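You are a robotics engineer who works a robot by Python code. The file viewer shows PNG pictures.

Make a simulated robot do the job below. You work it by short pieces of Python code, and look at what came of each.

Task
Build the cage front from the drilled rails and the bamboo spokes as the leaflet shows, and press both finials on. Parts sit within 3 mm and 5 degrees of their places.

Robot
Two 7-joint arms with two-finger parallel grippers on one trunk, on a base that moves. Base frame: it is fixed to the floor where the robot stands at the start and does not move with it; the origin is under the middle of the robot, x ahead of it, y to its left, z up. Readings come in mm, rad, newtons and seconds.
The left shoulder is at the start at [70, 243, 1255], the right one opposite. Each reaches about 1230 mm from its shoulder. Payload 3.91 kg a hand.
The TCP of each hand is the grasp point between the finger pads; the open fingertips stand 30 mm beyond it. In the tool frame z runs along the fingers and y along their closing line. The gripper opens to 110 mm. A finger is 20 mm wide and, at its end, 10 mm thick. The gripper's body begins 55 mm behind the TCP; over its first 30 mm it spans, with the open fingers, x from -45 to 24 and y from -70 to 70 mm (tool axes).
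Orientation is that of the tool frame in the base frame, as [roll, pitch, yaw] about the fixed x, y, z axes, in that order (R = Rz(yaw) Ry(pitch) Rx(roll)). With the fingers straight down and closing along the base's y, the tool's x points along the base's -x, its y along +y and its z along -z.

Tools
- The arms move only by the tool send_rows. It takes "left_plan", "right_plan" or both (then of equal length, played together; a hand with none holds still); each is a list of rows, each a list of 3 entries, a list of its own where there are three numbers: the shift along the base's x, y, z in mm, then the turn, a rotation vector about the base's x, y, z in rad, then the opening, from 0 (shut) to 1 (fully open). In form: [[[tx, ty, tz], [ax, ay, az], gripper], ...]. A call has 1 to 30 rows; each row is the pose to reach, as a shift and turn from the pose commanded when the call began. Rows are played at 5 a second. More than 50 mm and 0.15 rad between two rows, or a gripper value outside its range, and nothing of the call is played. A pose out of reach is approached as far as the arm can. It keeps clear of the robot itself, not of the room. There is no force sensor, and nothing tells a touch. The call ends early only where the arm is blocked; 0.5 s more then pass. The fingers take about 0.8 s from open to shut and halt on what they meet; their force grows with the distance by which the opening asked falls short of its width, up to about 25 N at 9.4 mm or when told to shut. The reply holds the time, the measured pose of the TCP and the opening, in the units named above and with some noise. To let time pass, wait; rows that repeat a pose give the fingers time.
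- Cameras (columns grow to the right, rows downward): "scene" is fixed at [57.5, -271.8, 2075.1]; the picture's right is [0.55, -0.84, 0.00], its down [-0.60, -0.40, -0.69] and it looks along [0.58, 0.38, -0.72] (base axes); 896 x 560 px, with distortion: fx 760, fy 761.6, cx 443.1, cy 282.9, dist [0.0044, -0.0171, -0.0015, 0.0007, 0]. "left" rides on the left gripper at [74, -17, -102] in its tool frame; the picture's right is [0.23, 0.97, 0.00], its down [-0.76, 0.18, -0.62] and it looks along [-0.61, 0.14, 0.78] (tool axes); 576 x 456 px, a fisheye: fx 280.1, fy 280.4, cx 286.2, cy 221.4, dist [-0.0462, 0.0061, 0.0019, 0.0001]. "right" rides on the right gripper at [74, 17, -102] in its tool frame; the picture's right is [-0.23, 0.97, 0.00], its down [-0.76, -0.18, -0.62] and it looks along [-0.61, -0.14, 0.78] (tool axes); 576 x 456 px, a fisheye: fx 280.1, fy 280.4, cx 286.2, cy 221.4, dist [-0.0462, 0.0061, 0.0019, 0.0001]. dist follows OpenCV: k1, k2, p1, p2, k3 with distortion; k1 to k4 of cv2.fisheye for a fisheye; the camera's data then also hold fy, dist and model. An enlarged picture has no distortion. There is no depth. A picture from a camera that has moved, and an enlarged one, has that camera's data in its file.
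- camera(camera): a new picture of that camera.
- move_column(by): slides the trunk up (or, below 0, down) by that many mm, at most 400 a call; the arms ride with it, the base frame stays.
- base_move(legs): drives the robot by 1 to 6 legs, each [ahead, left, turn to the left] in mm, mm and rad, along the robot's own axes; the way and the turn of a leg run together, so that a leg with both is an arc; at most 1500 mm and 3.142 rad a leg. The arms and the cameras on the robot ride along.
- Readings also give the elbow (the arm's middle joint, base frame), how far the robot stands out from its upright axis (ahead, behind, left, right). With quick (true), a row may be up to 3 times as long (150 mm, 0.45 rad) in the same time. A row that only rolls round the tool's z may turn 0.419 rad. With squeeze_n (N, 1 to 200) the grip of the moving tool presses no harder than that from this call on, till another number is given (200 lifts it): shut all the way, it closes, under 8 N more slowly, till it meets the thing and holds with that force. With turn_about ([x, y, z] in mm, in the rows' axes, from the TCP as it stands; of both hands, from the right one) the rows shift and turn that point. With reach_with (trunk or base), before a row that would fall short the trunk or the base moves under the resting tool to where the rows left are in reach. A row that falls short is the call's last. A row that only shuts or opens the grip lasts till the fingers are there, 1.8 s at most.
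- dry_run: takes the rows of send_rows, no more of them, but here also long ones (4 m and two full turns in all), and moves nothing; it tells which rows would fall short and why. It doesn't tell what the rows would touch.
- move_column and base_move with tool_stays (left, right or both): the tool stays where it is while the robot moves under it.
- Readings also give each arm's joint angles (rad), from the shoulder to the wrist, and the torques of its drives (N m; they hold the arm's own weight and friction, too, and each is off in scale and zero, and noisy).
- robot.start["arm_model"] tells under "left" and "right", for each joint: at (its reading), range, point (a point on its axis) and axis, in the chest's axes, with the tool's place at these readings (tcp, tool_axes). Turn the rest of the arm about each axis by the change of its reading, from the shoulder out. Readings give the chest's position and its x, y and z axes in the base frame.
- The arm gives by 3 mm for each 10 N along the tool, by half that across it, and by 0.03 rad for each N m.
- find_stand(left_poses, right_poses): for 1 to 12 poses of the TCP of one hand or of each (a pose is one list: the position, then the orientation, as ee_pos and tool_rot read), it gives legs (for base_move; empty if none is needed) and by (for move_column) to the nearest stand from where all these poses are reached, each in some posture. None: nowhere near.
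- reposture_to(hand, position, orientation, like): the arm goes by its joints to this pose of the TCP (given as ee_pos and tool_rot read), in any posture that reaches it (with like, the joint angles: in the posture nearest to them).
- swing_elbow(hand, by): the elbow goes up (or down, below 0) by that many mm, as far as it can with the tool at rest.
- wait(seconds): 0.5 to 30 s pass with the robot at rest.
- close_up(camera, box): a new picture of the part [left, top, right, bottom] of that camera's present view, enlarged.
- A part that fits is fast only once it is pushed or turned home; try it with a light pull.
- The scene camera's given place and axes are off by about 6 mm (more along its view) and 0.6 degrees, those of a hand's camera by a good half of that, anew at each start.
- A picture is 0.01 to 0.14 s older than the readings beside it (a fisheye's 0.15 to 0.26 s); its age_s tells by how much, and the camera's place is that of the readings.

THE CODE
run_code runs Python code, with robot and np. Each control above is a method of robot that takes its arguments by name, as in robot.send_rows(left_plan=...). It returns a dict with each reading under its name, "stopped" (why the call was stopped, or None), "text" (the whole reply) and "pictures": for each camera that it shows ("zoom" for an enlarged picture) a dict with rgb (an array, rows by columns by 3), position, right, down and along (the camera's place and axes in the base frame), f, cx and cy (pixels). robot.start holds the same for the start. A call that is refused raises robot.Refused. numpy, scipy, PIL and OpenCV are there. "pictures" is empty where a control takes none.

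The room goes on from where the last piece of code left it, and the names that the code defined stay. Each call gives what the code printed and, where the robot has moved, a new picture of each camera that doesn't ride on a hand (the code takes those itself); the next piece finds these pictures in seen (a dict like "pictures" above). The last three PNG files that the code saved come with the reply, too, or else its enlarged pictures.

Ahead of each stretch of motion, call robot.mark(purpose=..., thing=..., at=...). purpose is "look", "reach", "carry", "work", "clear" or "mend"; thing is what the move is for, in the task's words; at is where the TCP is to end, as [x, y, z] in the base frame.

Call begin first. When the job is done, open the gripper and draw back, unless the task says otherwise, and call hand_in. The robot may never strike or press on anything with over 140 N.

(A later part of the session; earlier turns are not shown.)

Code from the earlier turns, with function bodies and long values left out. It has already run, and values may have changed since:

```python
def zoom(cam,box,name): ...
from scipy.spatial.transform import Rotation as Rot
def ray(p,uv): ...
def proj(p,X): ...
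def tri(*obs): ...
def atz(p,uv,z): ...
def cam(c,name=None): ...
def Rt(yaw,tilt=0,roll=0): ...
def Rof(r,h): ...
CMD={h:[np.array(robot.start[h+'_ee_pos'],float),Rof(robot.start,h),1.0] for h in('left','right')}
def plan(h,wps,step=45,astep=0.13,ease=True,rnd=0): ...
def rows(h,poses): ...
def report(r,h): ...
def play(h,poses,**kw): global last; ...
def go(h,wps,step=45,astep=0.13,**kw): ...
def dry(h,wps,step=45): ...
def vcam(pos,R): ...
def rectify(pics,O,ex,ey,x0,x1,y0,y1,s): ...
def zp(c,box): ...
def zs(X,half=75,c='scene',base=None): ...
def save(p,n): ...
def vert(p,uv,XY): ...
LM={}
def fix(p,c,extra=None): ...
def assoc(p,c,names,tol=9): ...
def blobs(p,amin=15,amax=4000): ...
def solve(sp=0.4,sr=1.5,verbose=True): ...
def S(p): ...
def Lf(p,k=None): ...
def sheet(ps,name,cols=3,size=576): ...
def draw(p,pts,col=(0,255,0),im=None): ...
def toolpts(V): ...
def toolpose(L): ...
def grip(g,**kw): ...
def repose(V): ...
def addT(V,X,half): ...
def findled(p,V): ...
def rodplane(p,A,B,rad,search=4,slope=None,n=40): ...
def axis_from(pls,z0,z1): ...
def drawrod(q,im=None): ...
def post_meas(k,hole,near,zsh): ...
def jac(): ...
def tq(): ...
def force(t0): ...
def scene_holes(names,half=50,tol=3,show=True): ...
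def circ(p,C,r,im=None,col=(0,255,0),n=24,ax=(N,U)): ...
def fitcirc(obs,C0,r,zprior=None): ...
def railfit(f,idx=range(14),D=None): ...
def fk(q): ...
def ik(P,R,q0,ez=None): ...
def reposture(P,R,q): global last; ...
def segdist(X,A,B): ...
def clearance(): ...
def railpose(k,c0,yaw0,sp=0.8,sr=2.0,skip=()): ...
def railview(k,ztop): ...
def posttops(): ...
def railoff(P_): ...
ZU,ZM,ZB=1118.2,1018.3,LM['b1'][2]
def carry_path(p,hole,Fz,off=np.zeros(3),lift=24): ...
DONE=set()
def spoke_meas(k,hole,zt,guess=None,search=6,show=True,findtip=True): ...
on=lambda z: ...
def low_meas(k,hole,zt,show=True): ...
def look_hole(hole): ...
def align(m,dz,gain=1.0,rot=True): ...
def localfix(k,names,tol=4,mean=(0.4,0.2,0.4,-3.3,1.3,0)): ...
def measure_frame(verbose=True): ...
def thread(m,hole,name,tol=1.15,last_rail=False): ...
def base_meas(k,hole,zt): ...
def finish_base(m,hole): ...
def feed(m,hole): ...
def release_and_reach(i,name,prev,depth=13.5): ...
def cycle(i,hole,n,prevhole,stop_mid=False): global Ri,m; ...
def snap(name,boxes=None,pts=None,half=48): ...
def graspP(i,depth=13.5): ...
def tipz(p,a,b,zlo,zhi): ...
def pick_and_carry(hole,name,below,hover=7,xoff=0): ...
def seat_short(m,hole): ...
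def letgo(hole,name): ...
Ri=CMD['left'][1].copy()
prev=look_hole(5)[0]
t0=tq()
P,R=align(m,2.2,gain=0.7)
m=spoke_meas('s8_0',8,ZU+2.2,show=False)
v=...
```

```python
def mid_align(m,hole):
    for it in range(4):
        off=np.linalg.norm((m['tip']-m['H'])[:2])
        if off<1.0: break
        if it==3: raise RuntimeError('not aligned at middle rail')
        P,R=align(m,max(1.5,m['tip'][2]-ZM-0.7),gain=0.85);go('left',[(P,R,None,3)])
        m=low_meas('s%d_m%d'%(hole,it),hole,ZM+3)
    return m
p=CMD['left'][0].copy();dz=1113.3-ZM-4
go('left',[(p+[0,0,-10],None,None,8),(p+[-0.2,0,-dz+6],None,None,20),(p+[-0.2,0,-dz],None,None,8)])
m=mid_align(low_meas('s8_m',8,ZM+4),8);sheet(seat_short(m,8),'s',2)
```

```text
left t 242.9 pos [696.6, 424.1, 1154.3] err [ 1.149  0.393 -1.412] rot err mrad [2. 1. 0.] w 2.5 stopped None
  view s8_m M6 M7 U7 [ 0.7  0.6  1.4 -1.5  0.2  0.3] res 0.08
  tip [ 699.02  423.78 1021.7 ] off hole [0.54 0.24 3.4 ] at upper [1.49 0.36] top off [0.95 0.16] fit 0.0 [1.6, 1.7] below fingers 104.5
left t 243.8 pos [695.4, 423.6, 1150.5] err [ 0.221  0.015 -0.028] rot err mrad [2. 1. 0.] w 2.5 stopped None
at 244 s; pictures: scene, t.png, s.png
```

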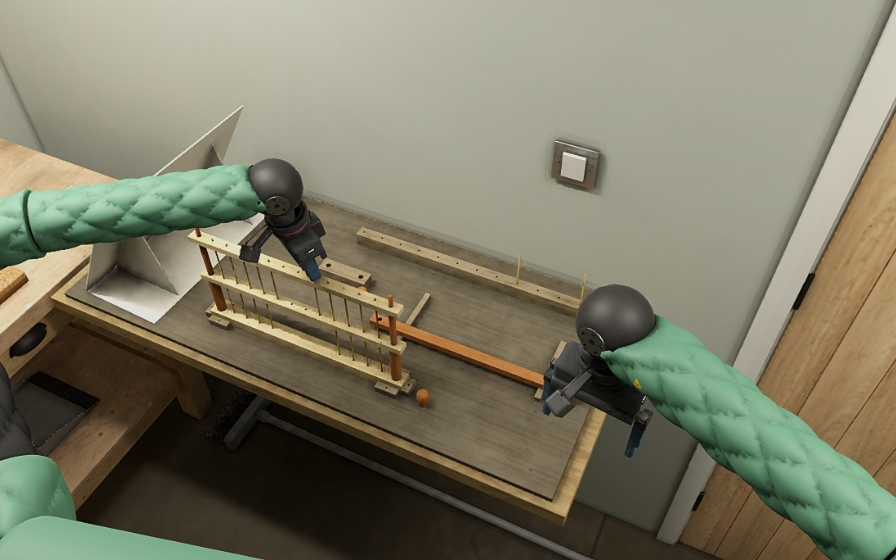

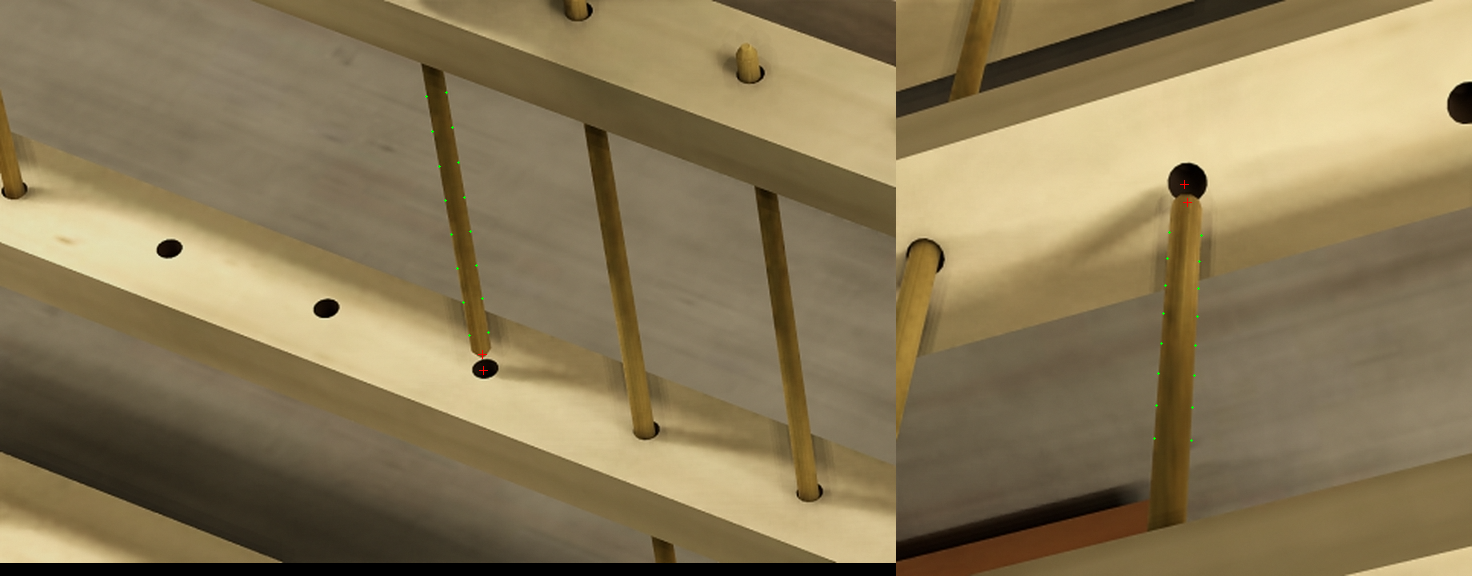

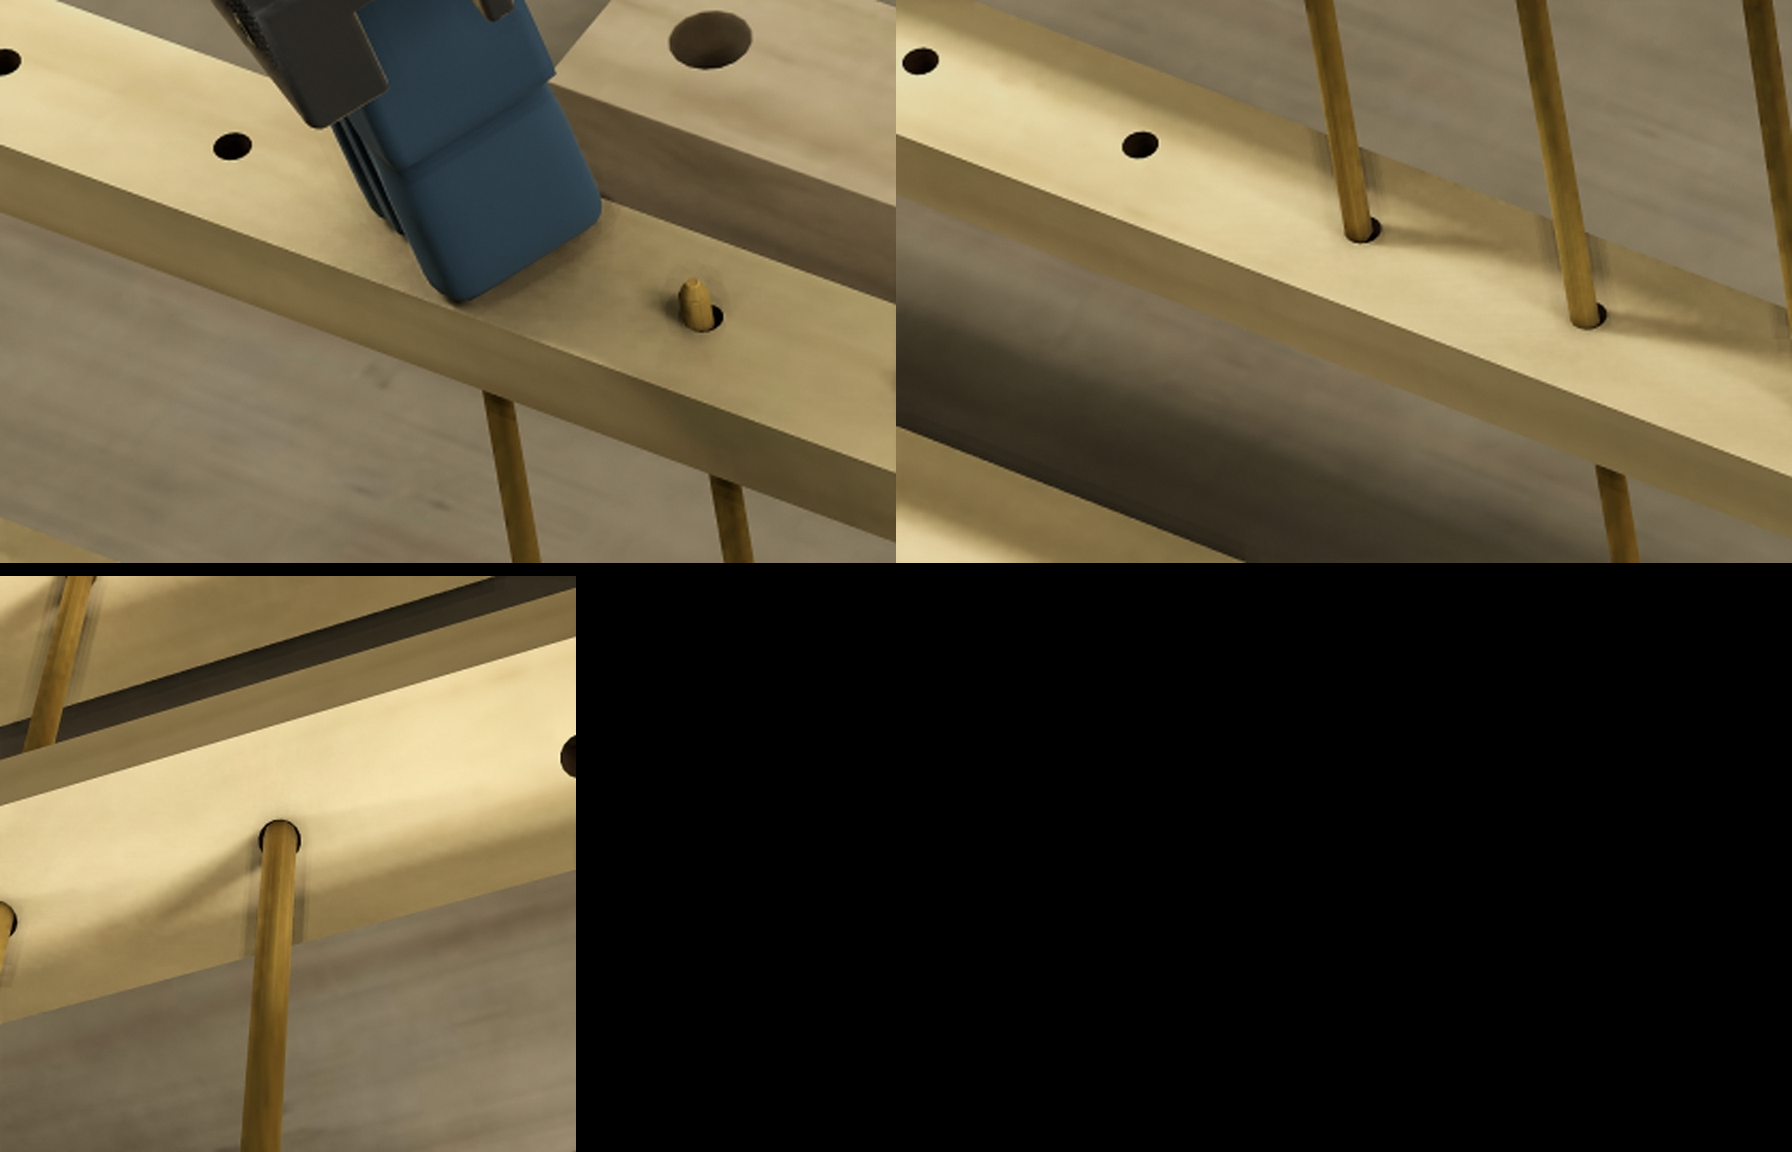

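```python
def short_cycle(i,hole,n,prevhole):
    global Ri,m
    DONE.add(prevhole);Ri=Rot.from_matrix(np.stack([Ri,CMD['left'][1]])).mean().as_matrix();name='short spoke %d'%n
    v=release_and_reach(i,name,'short spoke %d'%(n-1),depth=9.5)
    measure_frame();prev=look_hole(prevhole)[0]
    m=pick_and_carry(hole,name,105,hover=7,xoff=3)
    robot.mark(purpose='work',thing=name,at=[*LM['U%d'%hole][:2].round(1).tolist(),1151])
    for it in range(5):
        assert m['e']<0.25,'poor fit'
        off=np.linalg.norm((m['tip']-m['H'])[:2]);ln=np.linalg.norm(m['lean']);h=m['tip'][2]-ZU
        if off<1.0 and ln<0.014 and h<4.5: break
        if it==4: raise RuntimeError('not aligned')
        P,R=align(m,2.6 if it==0 else max(1.8,min(h-0.3,2.3)),gain=0.75 if it==0 else 0.9);go('left',[(P,R,None,3)])
        m=spoke_meas('s%d_%d'%(hole,it),hole,ZU+2.5)
    p=CMD['left'][0].copy();d=(m['H']-m['tip'])*[.6,.6,0];dz=m['tip'][2]-ZM-4;d2=(m['H']-(m['a']+m['b'])/2)*[.7,.7,0]
    go('left',[(p+d+[0,0,-max(h-1,0.3)],None,None,3),(p+d+[0,0,-h-5],None,None,3.5),(p+d+[0,0,-h-14],None,None,8),(p+d2+[0,0,-dz+6],None,None,20),(p+d2+[0,0,-dz],None,None,8)])
    m=mid_align(low_meas('s%d_m'%hole,hole,ZM+4),hole);sheet([prev]+seat_short(m,hole),'s',2)
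EXTRA=['M7','U7','M6']
short_cycle(8,6,3,8)
```

```text
left t 244.8 pos [695.6, 423.3, 1151.0] err [ 0.421 -0.285  0.472] rot err mrad [0. 4. 2.] w 10.9 stopped None
left t 249.1 pos [1050.3, 199.6, 1029.4] err [-1.024  1.417  0.622] rot err mrad [ 0. -5.  3.] w 22.0 stopped None
  elbow [572.8, 432.3, 1324.0] forearm axis to frame top 143
  U 2 holes, moved [ 0.01 -0.03] spread 0.01
  M 2 holes, moved [-0.11 -0.09] spread 0.02
left t 250.6 pos [1050.7, 199.3, 1029.3] err [-0.624  1.117  0.522] rot err mrad [1. 3. 4.] w 2.1 stopped None
left t 255.5 pos [688.4, 485.0, 1260.6] err [ 1.012 -0.56   0.888] rot err mrad [1. 1. 1.] w 2.7 stopped None
  view s6 M6 M7 U6 U7 [ 0.2  1.4  0.3 -1.3  1.9 -0. ] res 0.05
  tip [ 690.97  485.26 1124.7 ] off hole [1.3  0.57 6.5 ] lean mrad [ 8.4 -2.8] top off [2.2  0.28] fit 0.09 [1.6, 1.65, 1.7, 1.7] below fingers 106.6
left t 256.2 pos [687.1, 483.9, 1257.0] err [ 1.159 -1.386  1.199] rot err mrad [0. 6. 1.] w 2.7 stopped None
  view s6_0 M6 M7 U7 [ 0.6  1.   0.4 -1.3  1.3  0.6] res 0.03
  tip [ 688.75  484.08 1121.6 ] off hole [-0.91 -0.61  3.4 ] lean mrad [ 6.  -3.1] top off [-0.28 -0.93] fit 0.05 [1.6, 1.65, 1.7, 1.7] below fingers 106.3
left t 256.7 pos [686.8, 484.2, 1255.8] err [ 0.035 -1.631  1.099] rot err mrad [0. 6. 1.] w 2.7 stopped None
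  view s6_1 M6 M7 U7 [ 0.5  0.3  0.4 -1.6  0.5  0.3] res 0.04
  tip [ 688.4   483.76 1122.1 ] off hole [-1.26 -0.92  3.9 ] lean mrad [ 7.6 -2.9] top off [-0.47 -1.23] fit 0.05 [1.6, 1.65, 1.7, 1.7] below fingers 104.5
left t 257.2 pos [687.1, 486.4, 1252.2] err [-0.338 -0.442 -0.895] rot err mrad [-0. -3.  2.] w 2.7 stopped None
  view s6_2 M6 M7 U7 [ 0.8 -0.5  2.6 -0.   6.7  0.7] res 0.1
  tip [ 690.72  484.78 1119.5 ] off hole [1.05 0.09 1.3 ] lean mrad [-5.6 -0.8] top off [0.48 0.02] fit 0.05 [1.6, 1.65, 1.7, 1.7] below fingers 105.9
left t 257.6 pos [687.1, 486.4, 1252.1] err [ 0.61  -0.357 -1.495] rot err mrad [-0. -3.  2.] w 2.7 stopped None
  view s6_3 M6 M7 U7 [ 0.8 -0.1  1.2 -1.7  2.1  0.2] res 0.08
  tip [ 690.93  485.03 1119.  ] off hole [1.26 0.34 0.8 ] lean mrad [-5.   0.1] top off [0.74 0.35] fit 0.05 [1.6, 1.65, 1.7, 1.7] below fingers 104.8
Traceback (most recent call last):
  File "code87", line 20, in <module>
    short_cycle(8,6,3,8)
    ~~~~~~~~~~~^^^^^^^^^
  File "code87", line 13, in short_cycle
    if it==4: raise RuntimeError('not aligned')
              ^^^^^^^^^^^^^^^^^^^^^^^^^^^^^^^^^
RuntimeError: not aligned
at 258 s; pictures: scene, t.png
```

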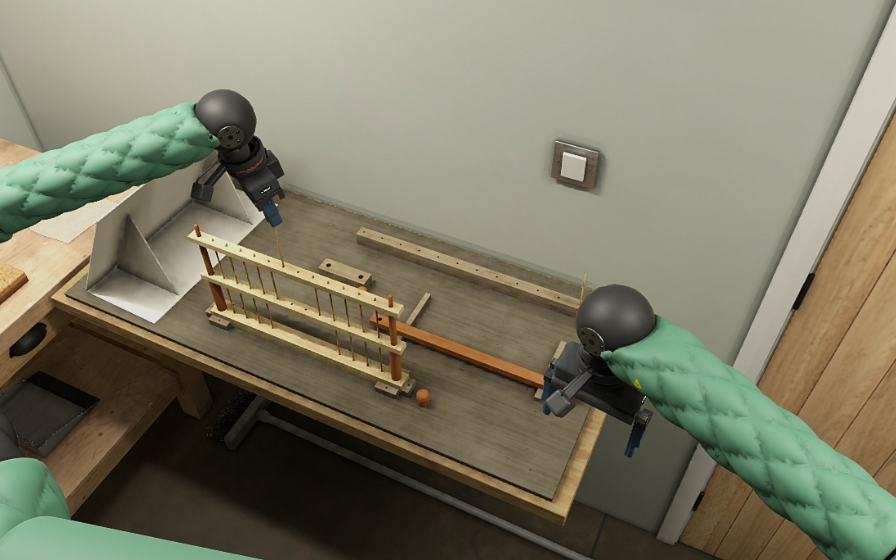

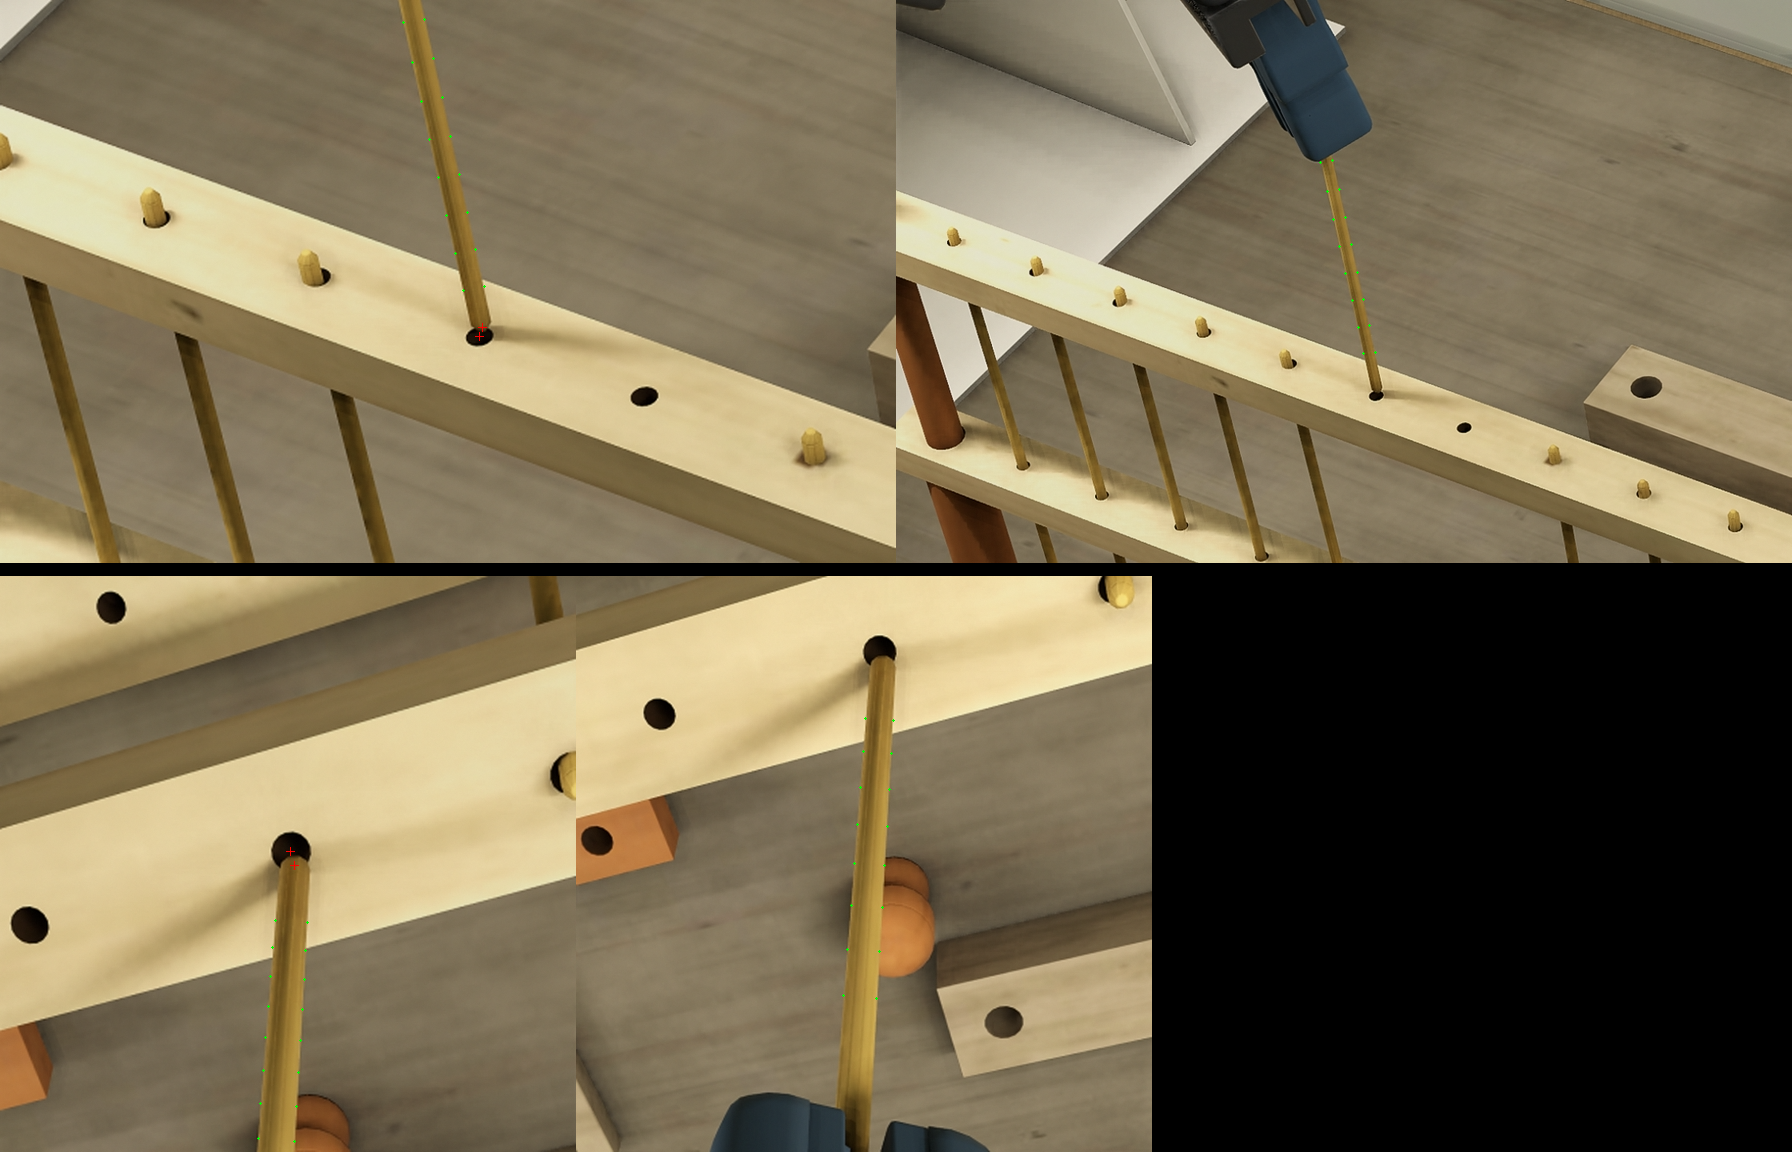

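```python
def nudge(P,R):
    ps=plan('left',[(P,R,None,3)]);play('left',ps+[ps[-1]])
def short_down(m,hole):
    h=m['tip'][2]-ZU
    p=CMD['left'][0].copy();d=(m['H']-m['tip'])*[.6,.6,0];dz=m['tip'][2]-ZM-4;d2=(m['H']-(m['a']+m['b'])/2)*[.7,.7,0]
    go('left',[(p+d+[0,0,-max(h-1,0.3)],None,None,3),(p+d+[0,0,-h-5],None,None,3.5),(p+d+[0,0,-h-14],None,None,8),(p+d2+[0,0,-dz+6],None,None,20),(p+d2+[0,0,-dz],None,None,8)])
    m=mid_align(low_meas('s%d_m'%hole,hole,ZM+4),hole);sheet(seat_short(m,hole),'s',2);return m
m=spoke_meas('s6_x',6,ZU+1.5,show=False)
nudge(*align(m,1.6,gain=0.9));m=spoke_meas('s6_y',6,ZU+1.5)
if np.linalg.norm((m['tip']-m['H'])[:2])<1.15: m=short_down(m,6)
```

```text
view s6_x M6 M7 U7 [ 0.8 -0.1  1.2 -1.7  2.1  0.2] res 0.08
  tip [ 690.92  485.06 1119.1 ] off hole [1.26 0.38 0.9 ] lean mrad [-5.2  0. ] top off [0.71 0.38] fit 0.07 [1.6, 1.6, 1.7, 1.7] below fingers 104.7
left t 258.2 pos [686.0, 486.1, 1252.8] err [ 0.64  -0.319 -1.495] rot err mrad [-0. -3.  0.] w 2.7 stopped None
  view s6_y M6 M7 U7 [ 0.6 -0.1  1.6 -2.   1.  -0.4] res 0.07
  tip [ 689.16  484.9  1119.5 ] off hole [-0.51  0.21  1.3 ] lean mrad [-5.8 -1.4] top off [-1.11  0.07] fit 0.02 [1.65, 1.6, 1.7, 1.7] below fingers 105.4
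left t 260.3 pos [686.9, 487.2, 1157.0] err [ 0.976  0.881 -0.095] rot err mrad [-0. -3.  0.] w 2.7 stopped None
  view s6_m M7 U7 [ 0.7 -0.7  1.8 -0.2  0.5  0. ] res 0.06
  tip [ 689.39  485.21 1022.9 ] off hole [-0.72  0.39  4.6 ] at upper [-0.11  0.72] top off [-0.54  0.61] fit 0.0 [1.6, 1.7] below fingers 106.4
left t 261.2 pos [687.9, 486.2, 1150.2] err [1.617 0.075 1.44 ] rot err mrad [ 1. -1.  2.] w 2.7 stopped None
at 261 s; pictures: scene, t.png, s.png
```

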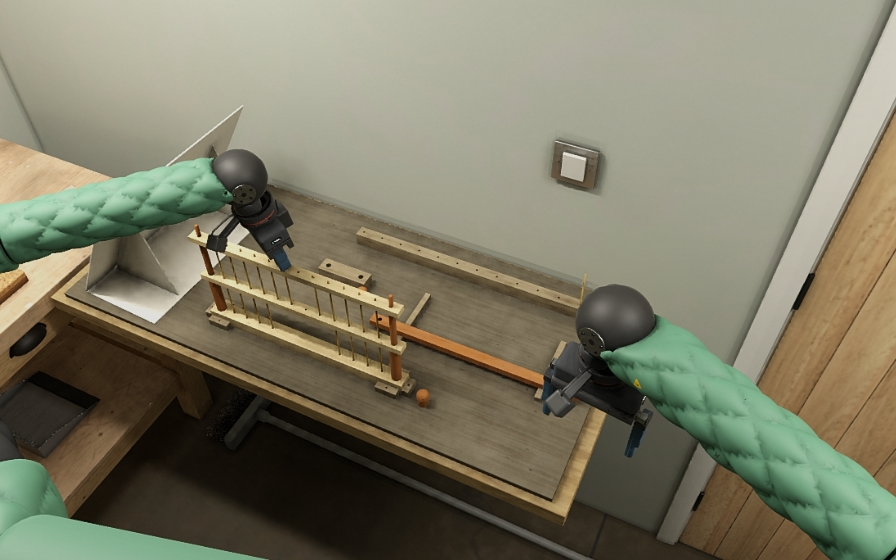

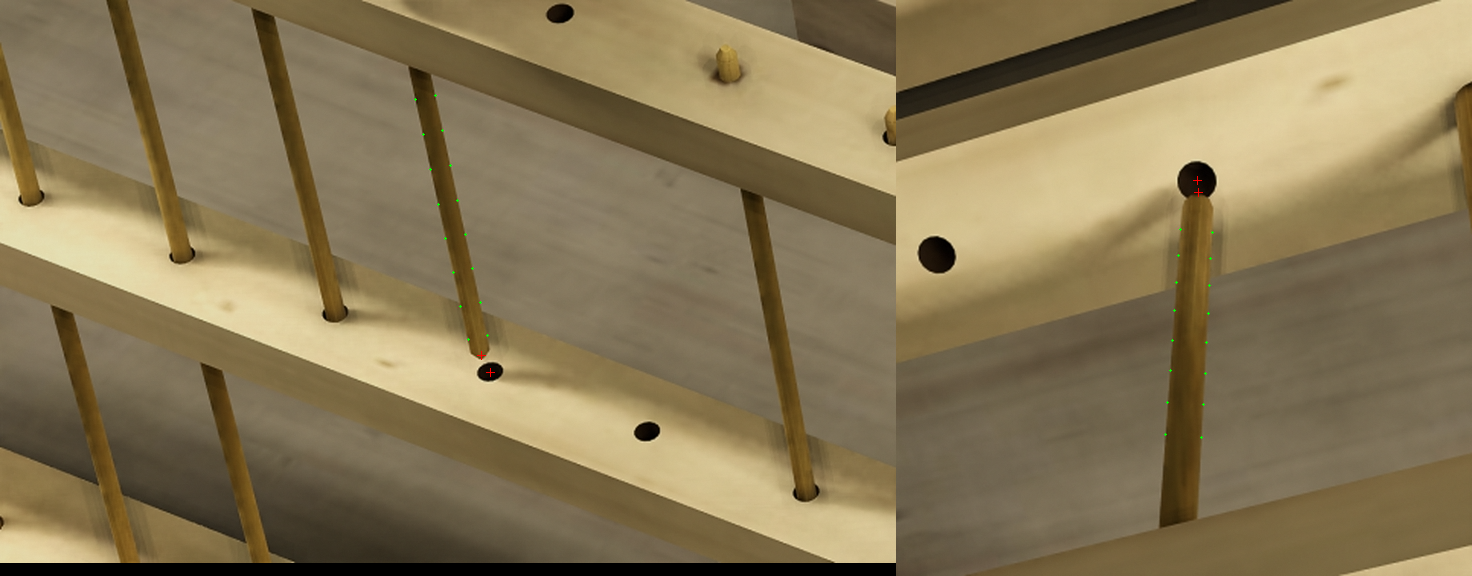

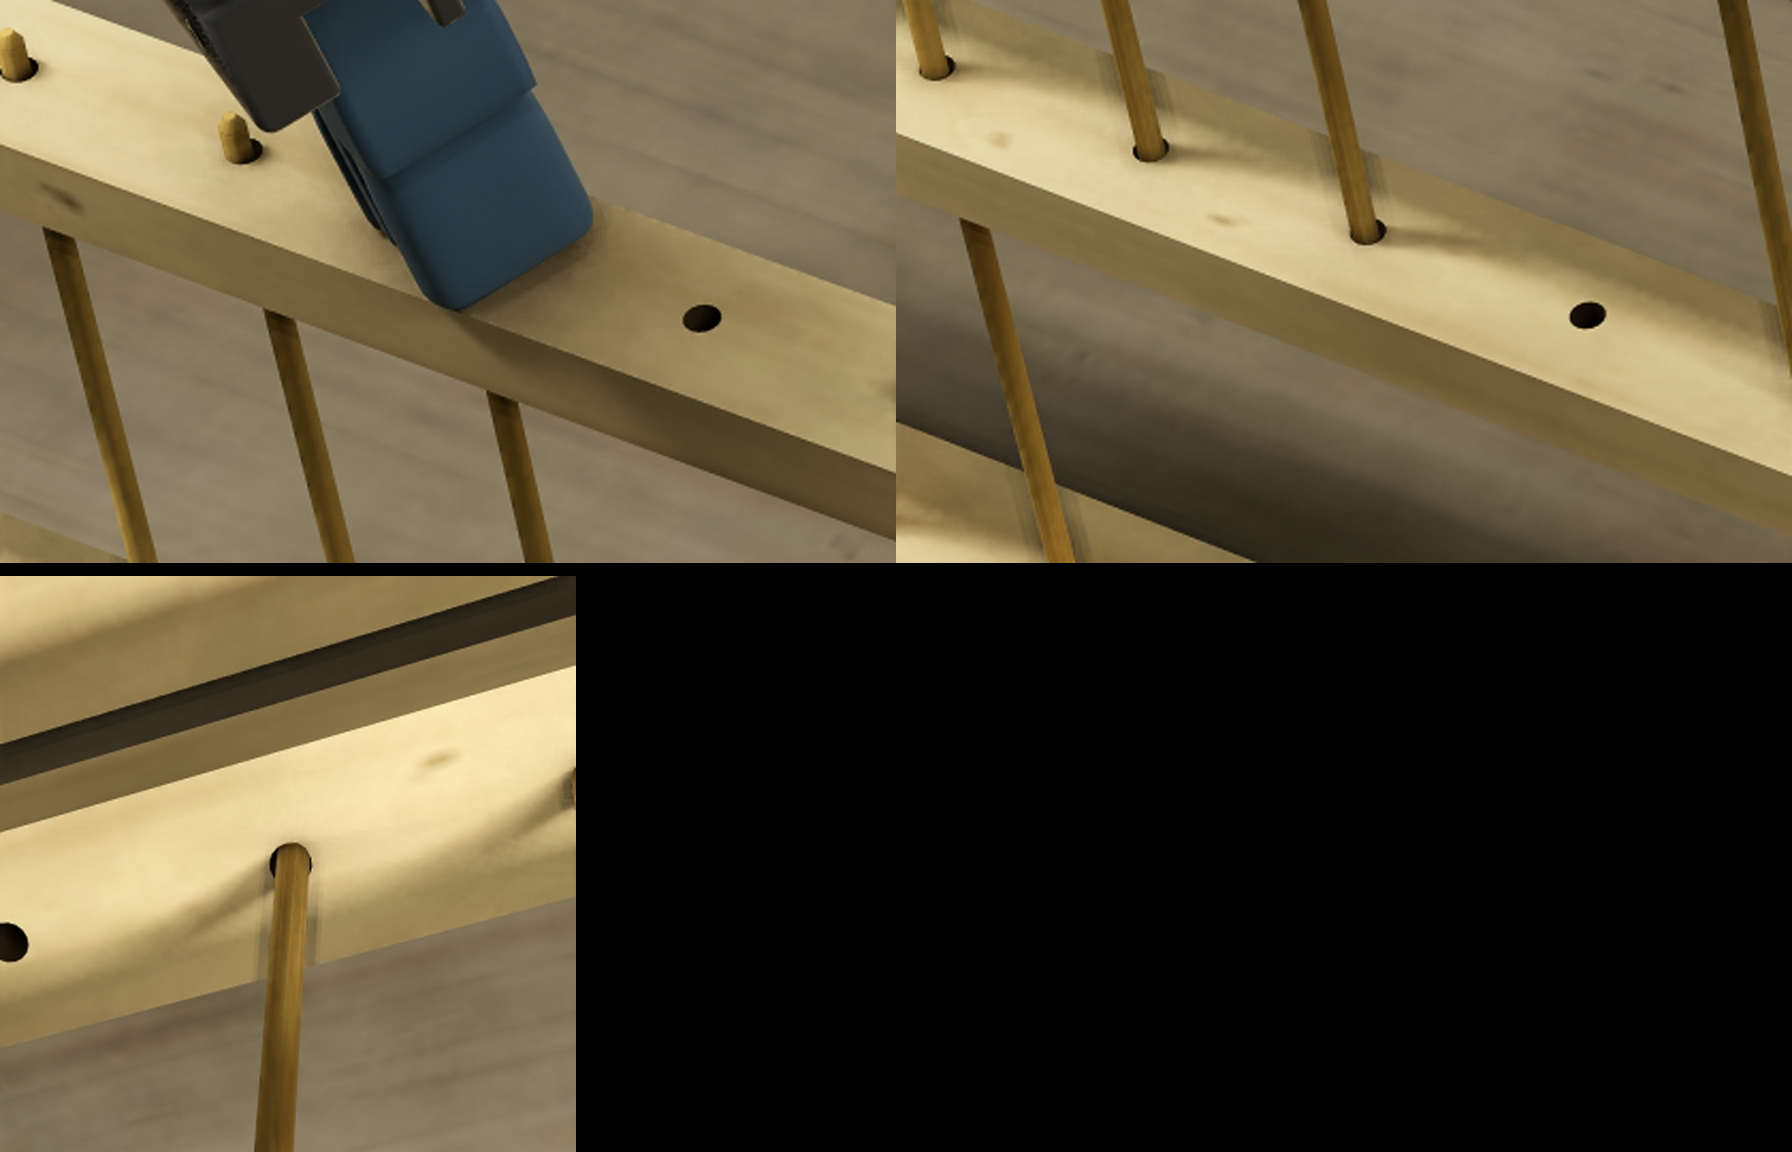

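```python
DONE.add(6);Ri=Rot.from_matrix(np.stack([Ri,CMD['left'][1]])).mean().as_matrix();EXTRA=['M7','U7']
v=release_and_reach(11,'short spoke 4','short spoke 3',depth=9.5)
measure_frame();prev=look_hole(6)[0]
m=pick_and_carry(7,'short spoke 4',105.5,hover=7,xoff=3)
robot.mark(purpose='work',thing='short spoke 4',at=[*LM['U7'][:2].round(1).tolist(),1151])
nudge(*align(m,3.0,gain=0.75));m=spoke_meas('s7_0',7,ZU+3)
sheet([prev,v['T'][0]],'s',2)
```

```text
left t 261.8 pos [688.2, 486.6, 1150.2] err [1.917 0.475 1.44 ] rot err mrad [-1. -1.  2.] w 10.5 stopped None
left t 266.1 pos [1069.7, 58.2, 1029.2] err [-0.183 -3.653  0.419] rot err mrad [-3.  2. -1.] w 21.8 stopped None
  elbow [602.9, 316.9, 1309.8] forearm axis to frame top 142
U no holes
M no holes
left t 267.7 pos [1070.5, 61.0, 1028.6] err [ 0.617 -0.853 -0.181] rot err mrad [-4.  0. -4.] w 1.9 stopped None
left t 272.3 pos [691.6, 454.6, 1258.5] err [ 0.185 -0.308 -1.692] rot err mrad [-3.  0. -1.] w 2.4 stopped None
  view s7 M7 [ 0.2  0.7  0.3 -2.6  1.5  0. ] res 0.01
  tip [ 694.3   454.04 1125.1 ] off hole [0.5  0.04 6.9 ] lean mrad [-9.5  3.5] top off [-0.49  0.41] fit 0.05 [1.6, 1.6, 1.7, 1.7] below fingers 104.2
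left t 273.0 pos [690.8, 455.4, 1255.4] err [-0.819  0.735 -0.903] rot err mrad [-4. -4. -1.] w 2.4 stopped None
  view s7_0 M7 [ 0.5  0.4  0.4 -3.   1.1  0. ] res 0.0
  tip [ 694.21  454.25 1121.2 ] off hole [0.41 0.25 3.  ] lean mrad [-9.6  4.7] top off [-0.59  0.74] fit 0.06 [1.6, 1.6, 1.7, 1.7] below fingers 105.1
at 273 s; pictures: scene, t.png, s.png
```

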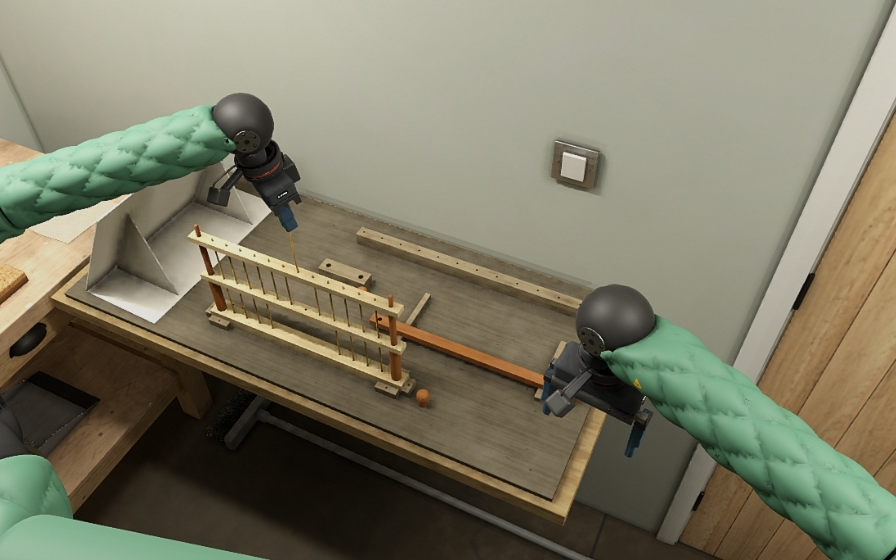

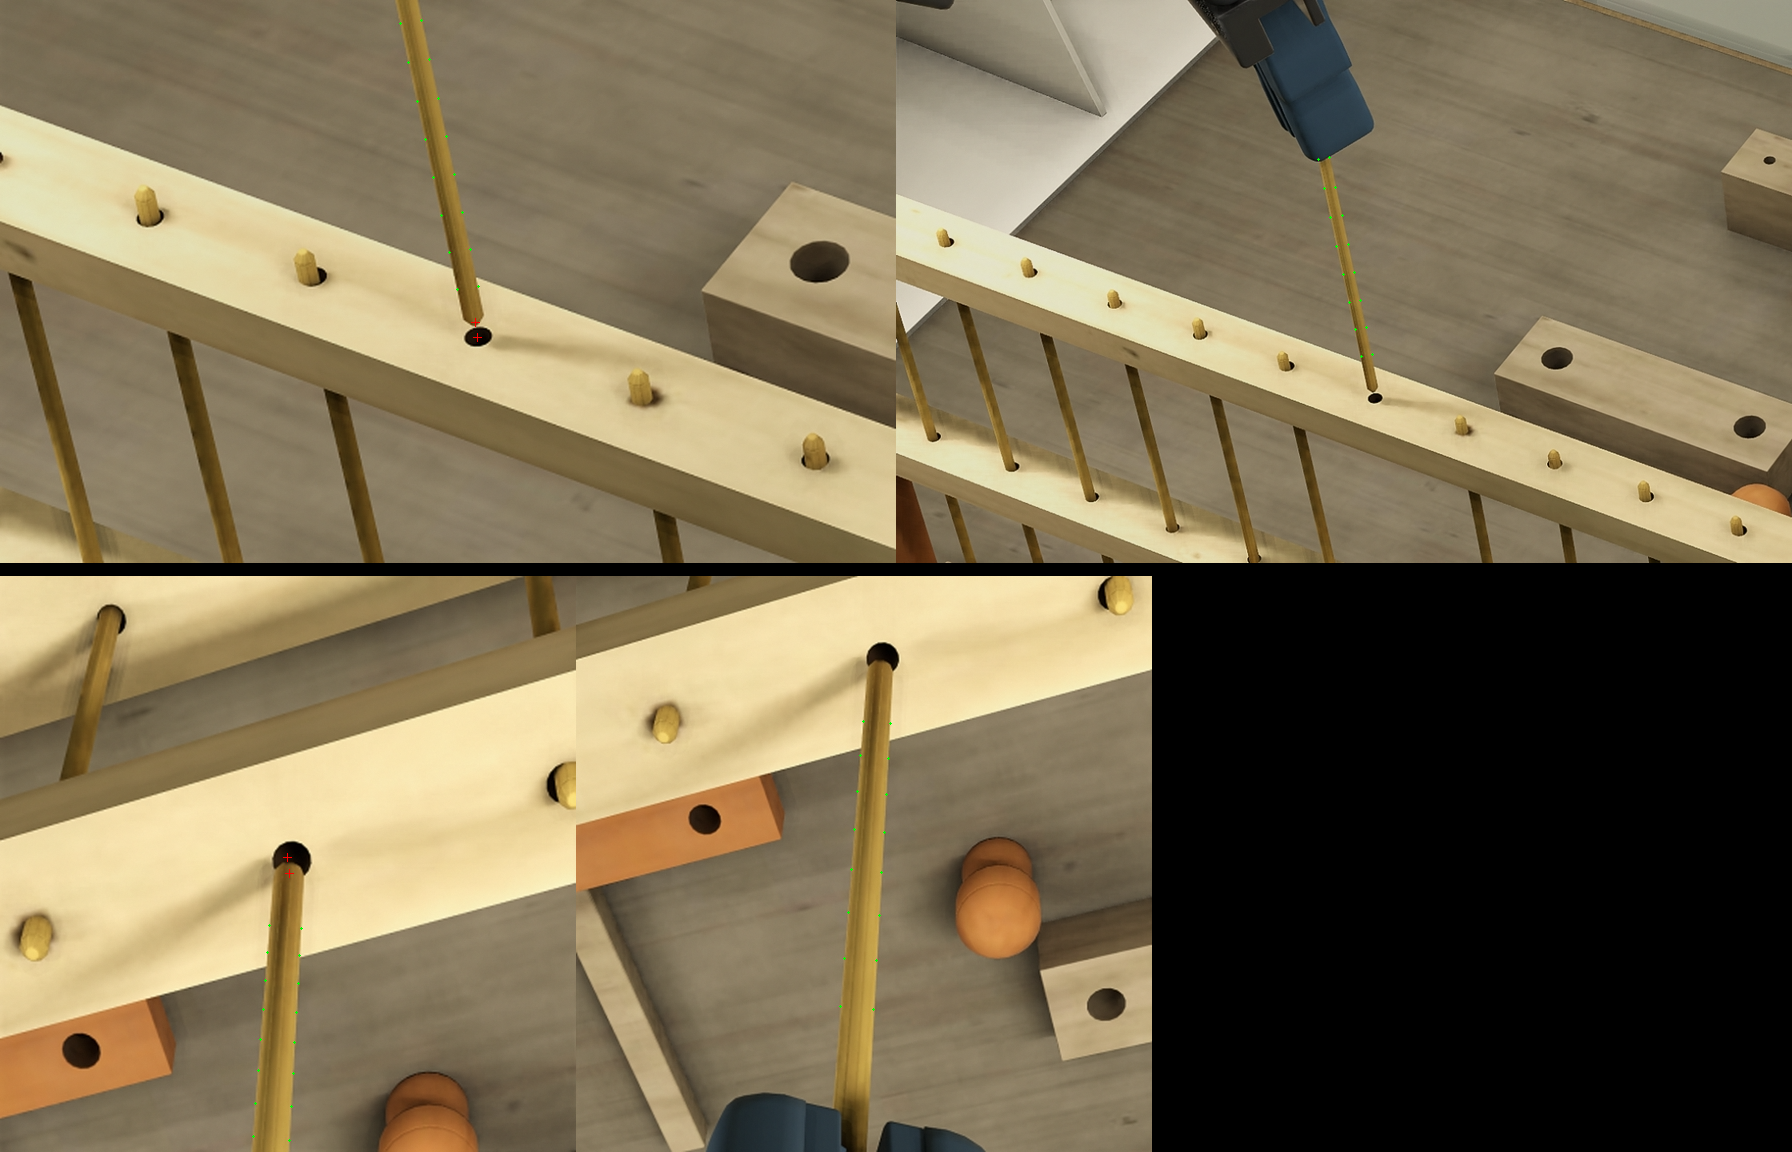

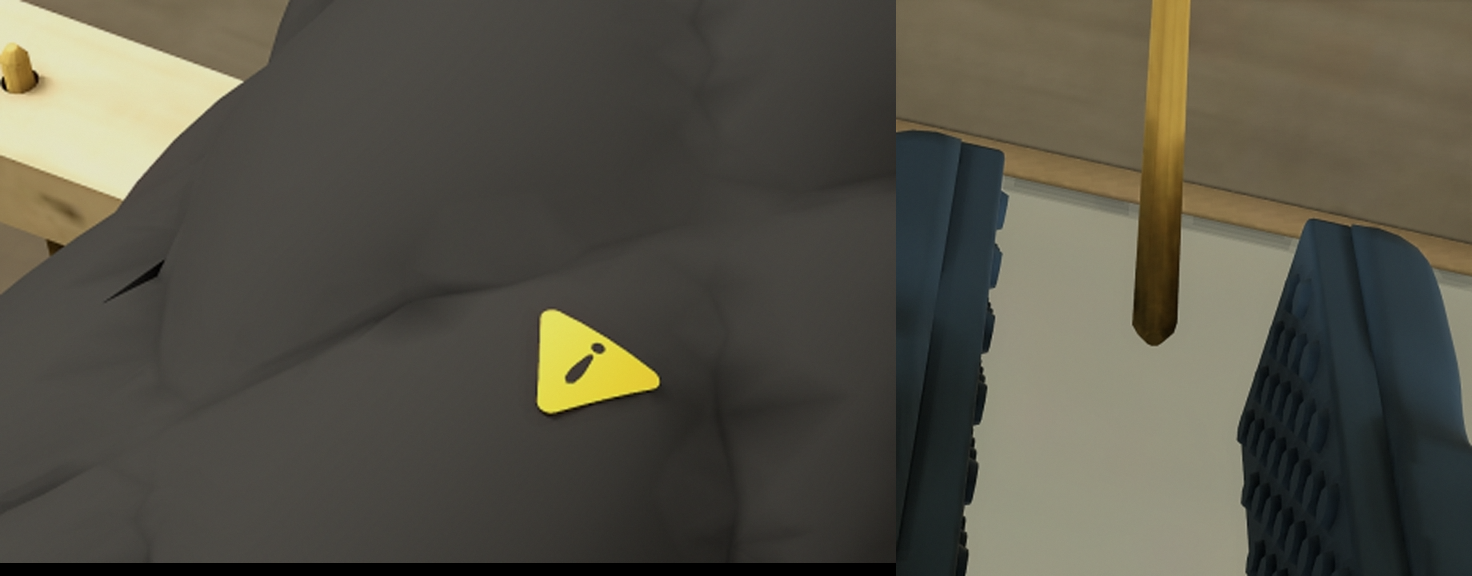

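```python
measure_frame();m=spoke_meas('s7_1',7,ZU+3,show=False)
assert np.linalg.norm((m['tip']-m['H'])[:2])<1.0
m=short_down(m,7)
```

```text
U 1 holes, moved [0.2  0.07] spread 0.0
  M 1 holes, moved [-0.09 -0.19] spread 0.0
  view s7_1 M7 [ 0.5  0.3  0.4 -3.2  1.2  0. ] res 0.0
  tip [ 694.02  454.1  1121.4 ] off hole [0.02 0.04 3.2 ] lean mrad [-8.4  5. ] top off [-0.85  0.56] fit 0.05 [1.6, 1.6, 1.7, 1.7] below fingers 104.9
left t 275.4 pos [691.2, 455.1, 1157.3] err [-0.7    0.639  0.097] rot err mrad [-3. -4. -0.] w 2.4 stopped None
  view s7_m  [ 0.4  0.2  0.4 -3.3  1.3  0. ] res None
  tip [ 692.49  454.97 1022.9 ] off hole [-1.66  1.03  4.6 ] at upper [-0.19  0.14] top off [-0.21  0.18] fit 0.0 [1.6, 1.7] below fingers 105.3
left t 275.9 pos [693.1, 453.8, 1155.5] err [ 0.972 -0.478 -0.988] rot err mrad [ 1.  5. -1.] w 2.4 stopped None
  view s7_m0  [ 0.4  0.2  0.4 -3.3  1.3  0. ] res None
  tip [ 692.75  454.04 1023.3 ] off hole [-1.4   0.09  5.  ] at upper [ 0.04 -0.77] top off [-0.01 -0.72] fit 0.0 [1.6, 1.65] below fingers 103.1
left t 276.4 pos [691.4, 455.3, 1155.5] err [-0.779  0.437 -0.287] rot err mrad [ 3.  2. -1.] w 2.4 stopped None
  view s7_m1  [ 0.4  0.2  0.4 -3.3  1.3  0. ] res None
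  tip [ 694.32  454.54 1021.4 ] off hole [0.17 0.6  3.1 ] at upper [0.53 0.2 ] top off [0.38 0.3 ] fit 0.0 [1.6, 1.7] below fingers 105.1
left t 277.1 pos [692.7, 454.3, 1151.3] err [ 0.607 -0.265  0.994] rot err mrad [ 3.  2. -1.] w 2.4 stopped None
at 277 s; pictures: scene, t.png, s.png
```

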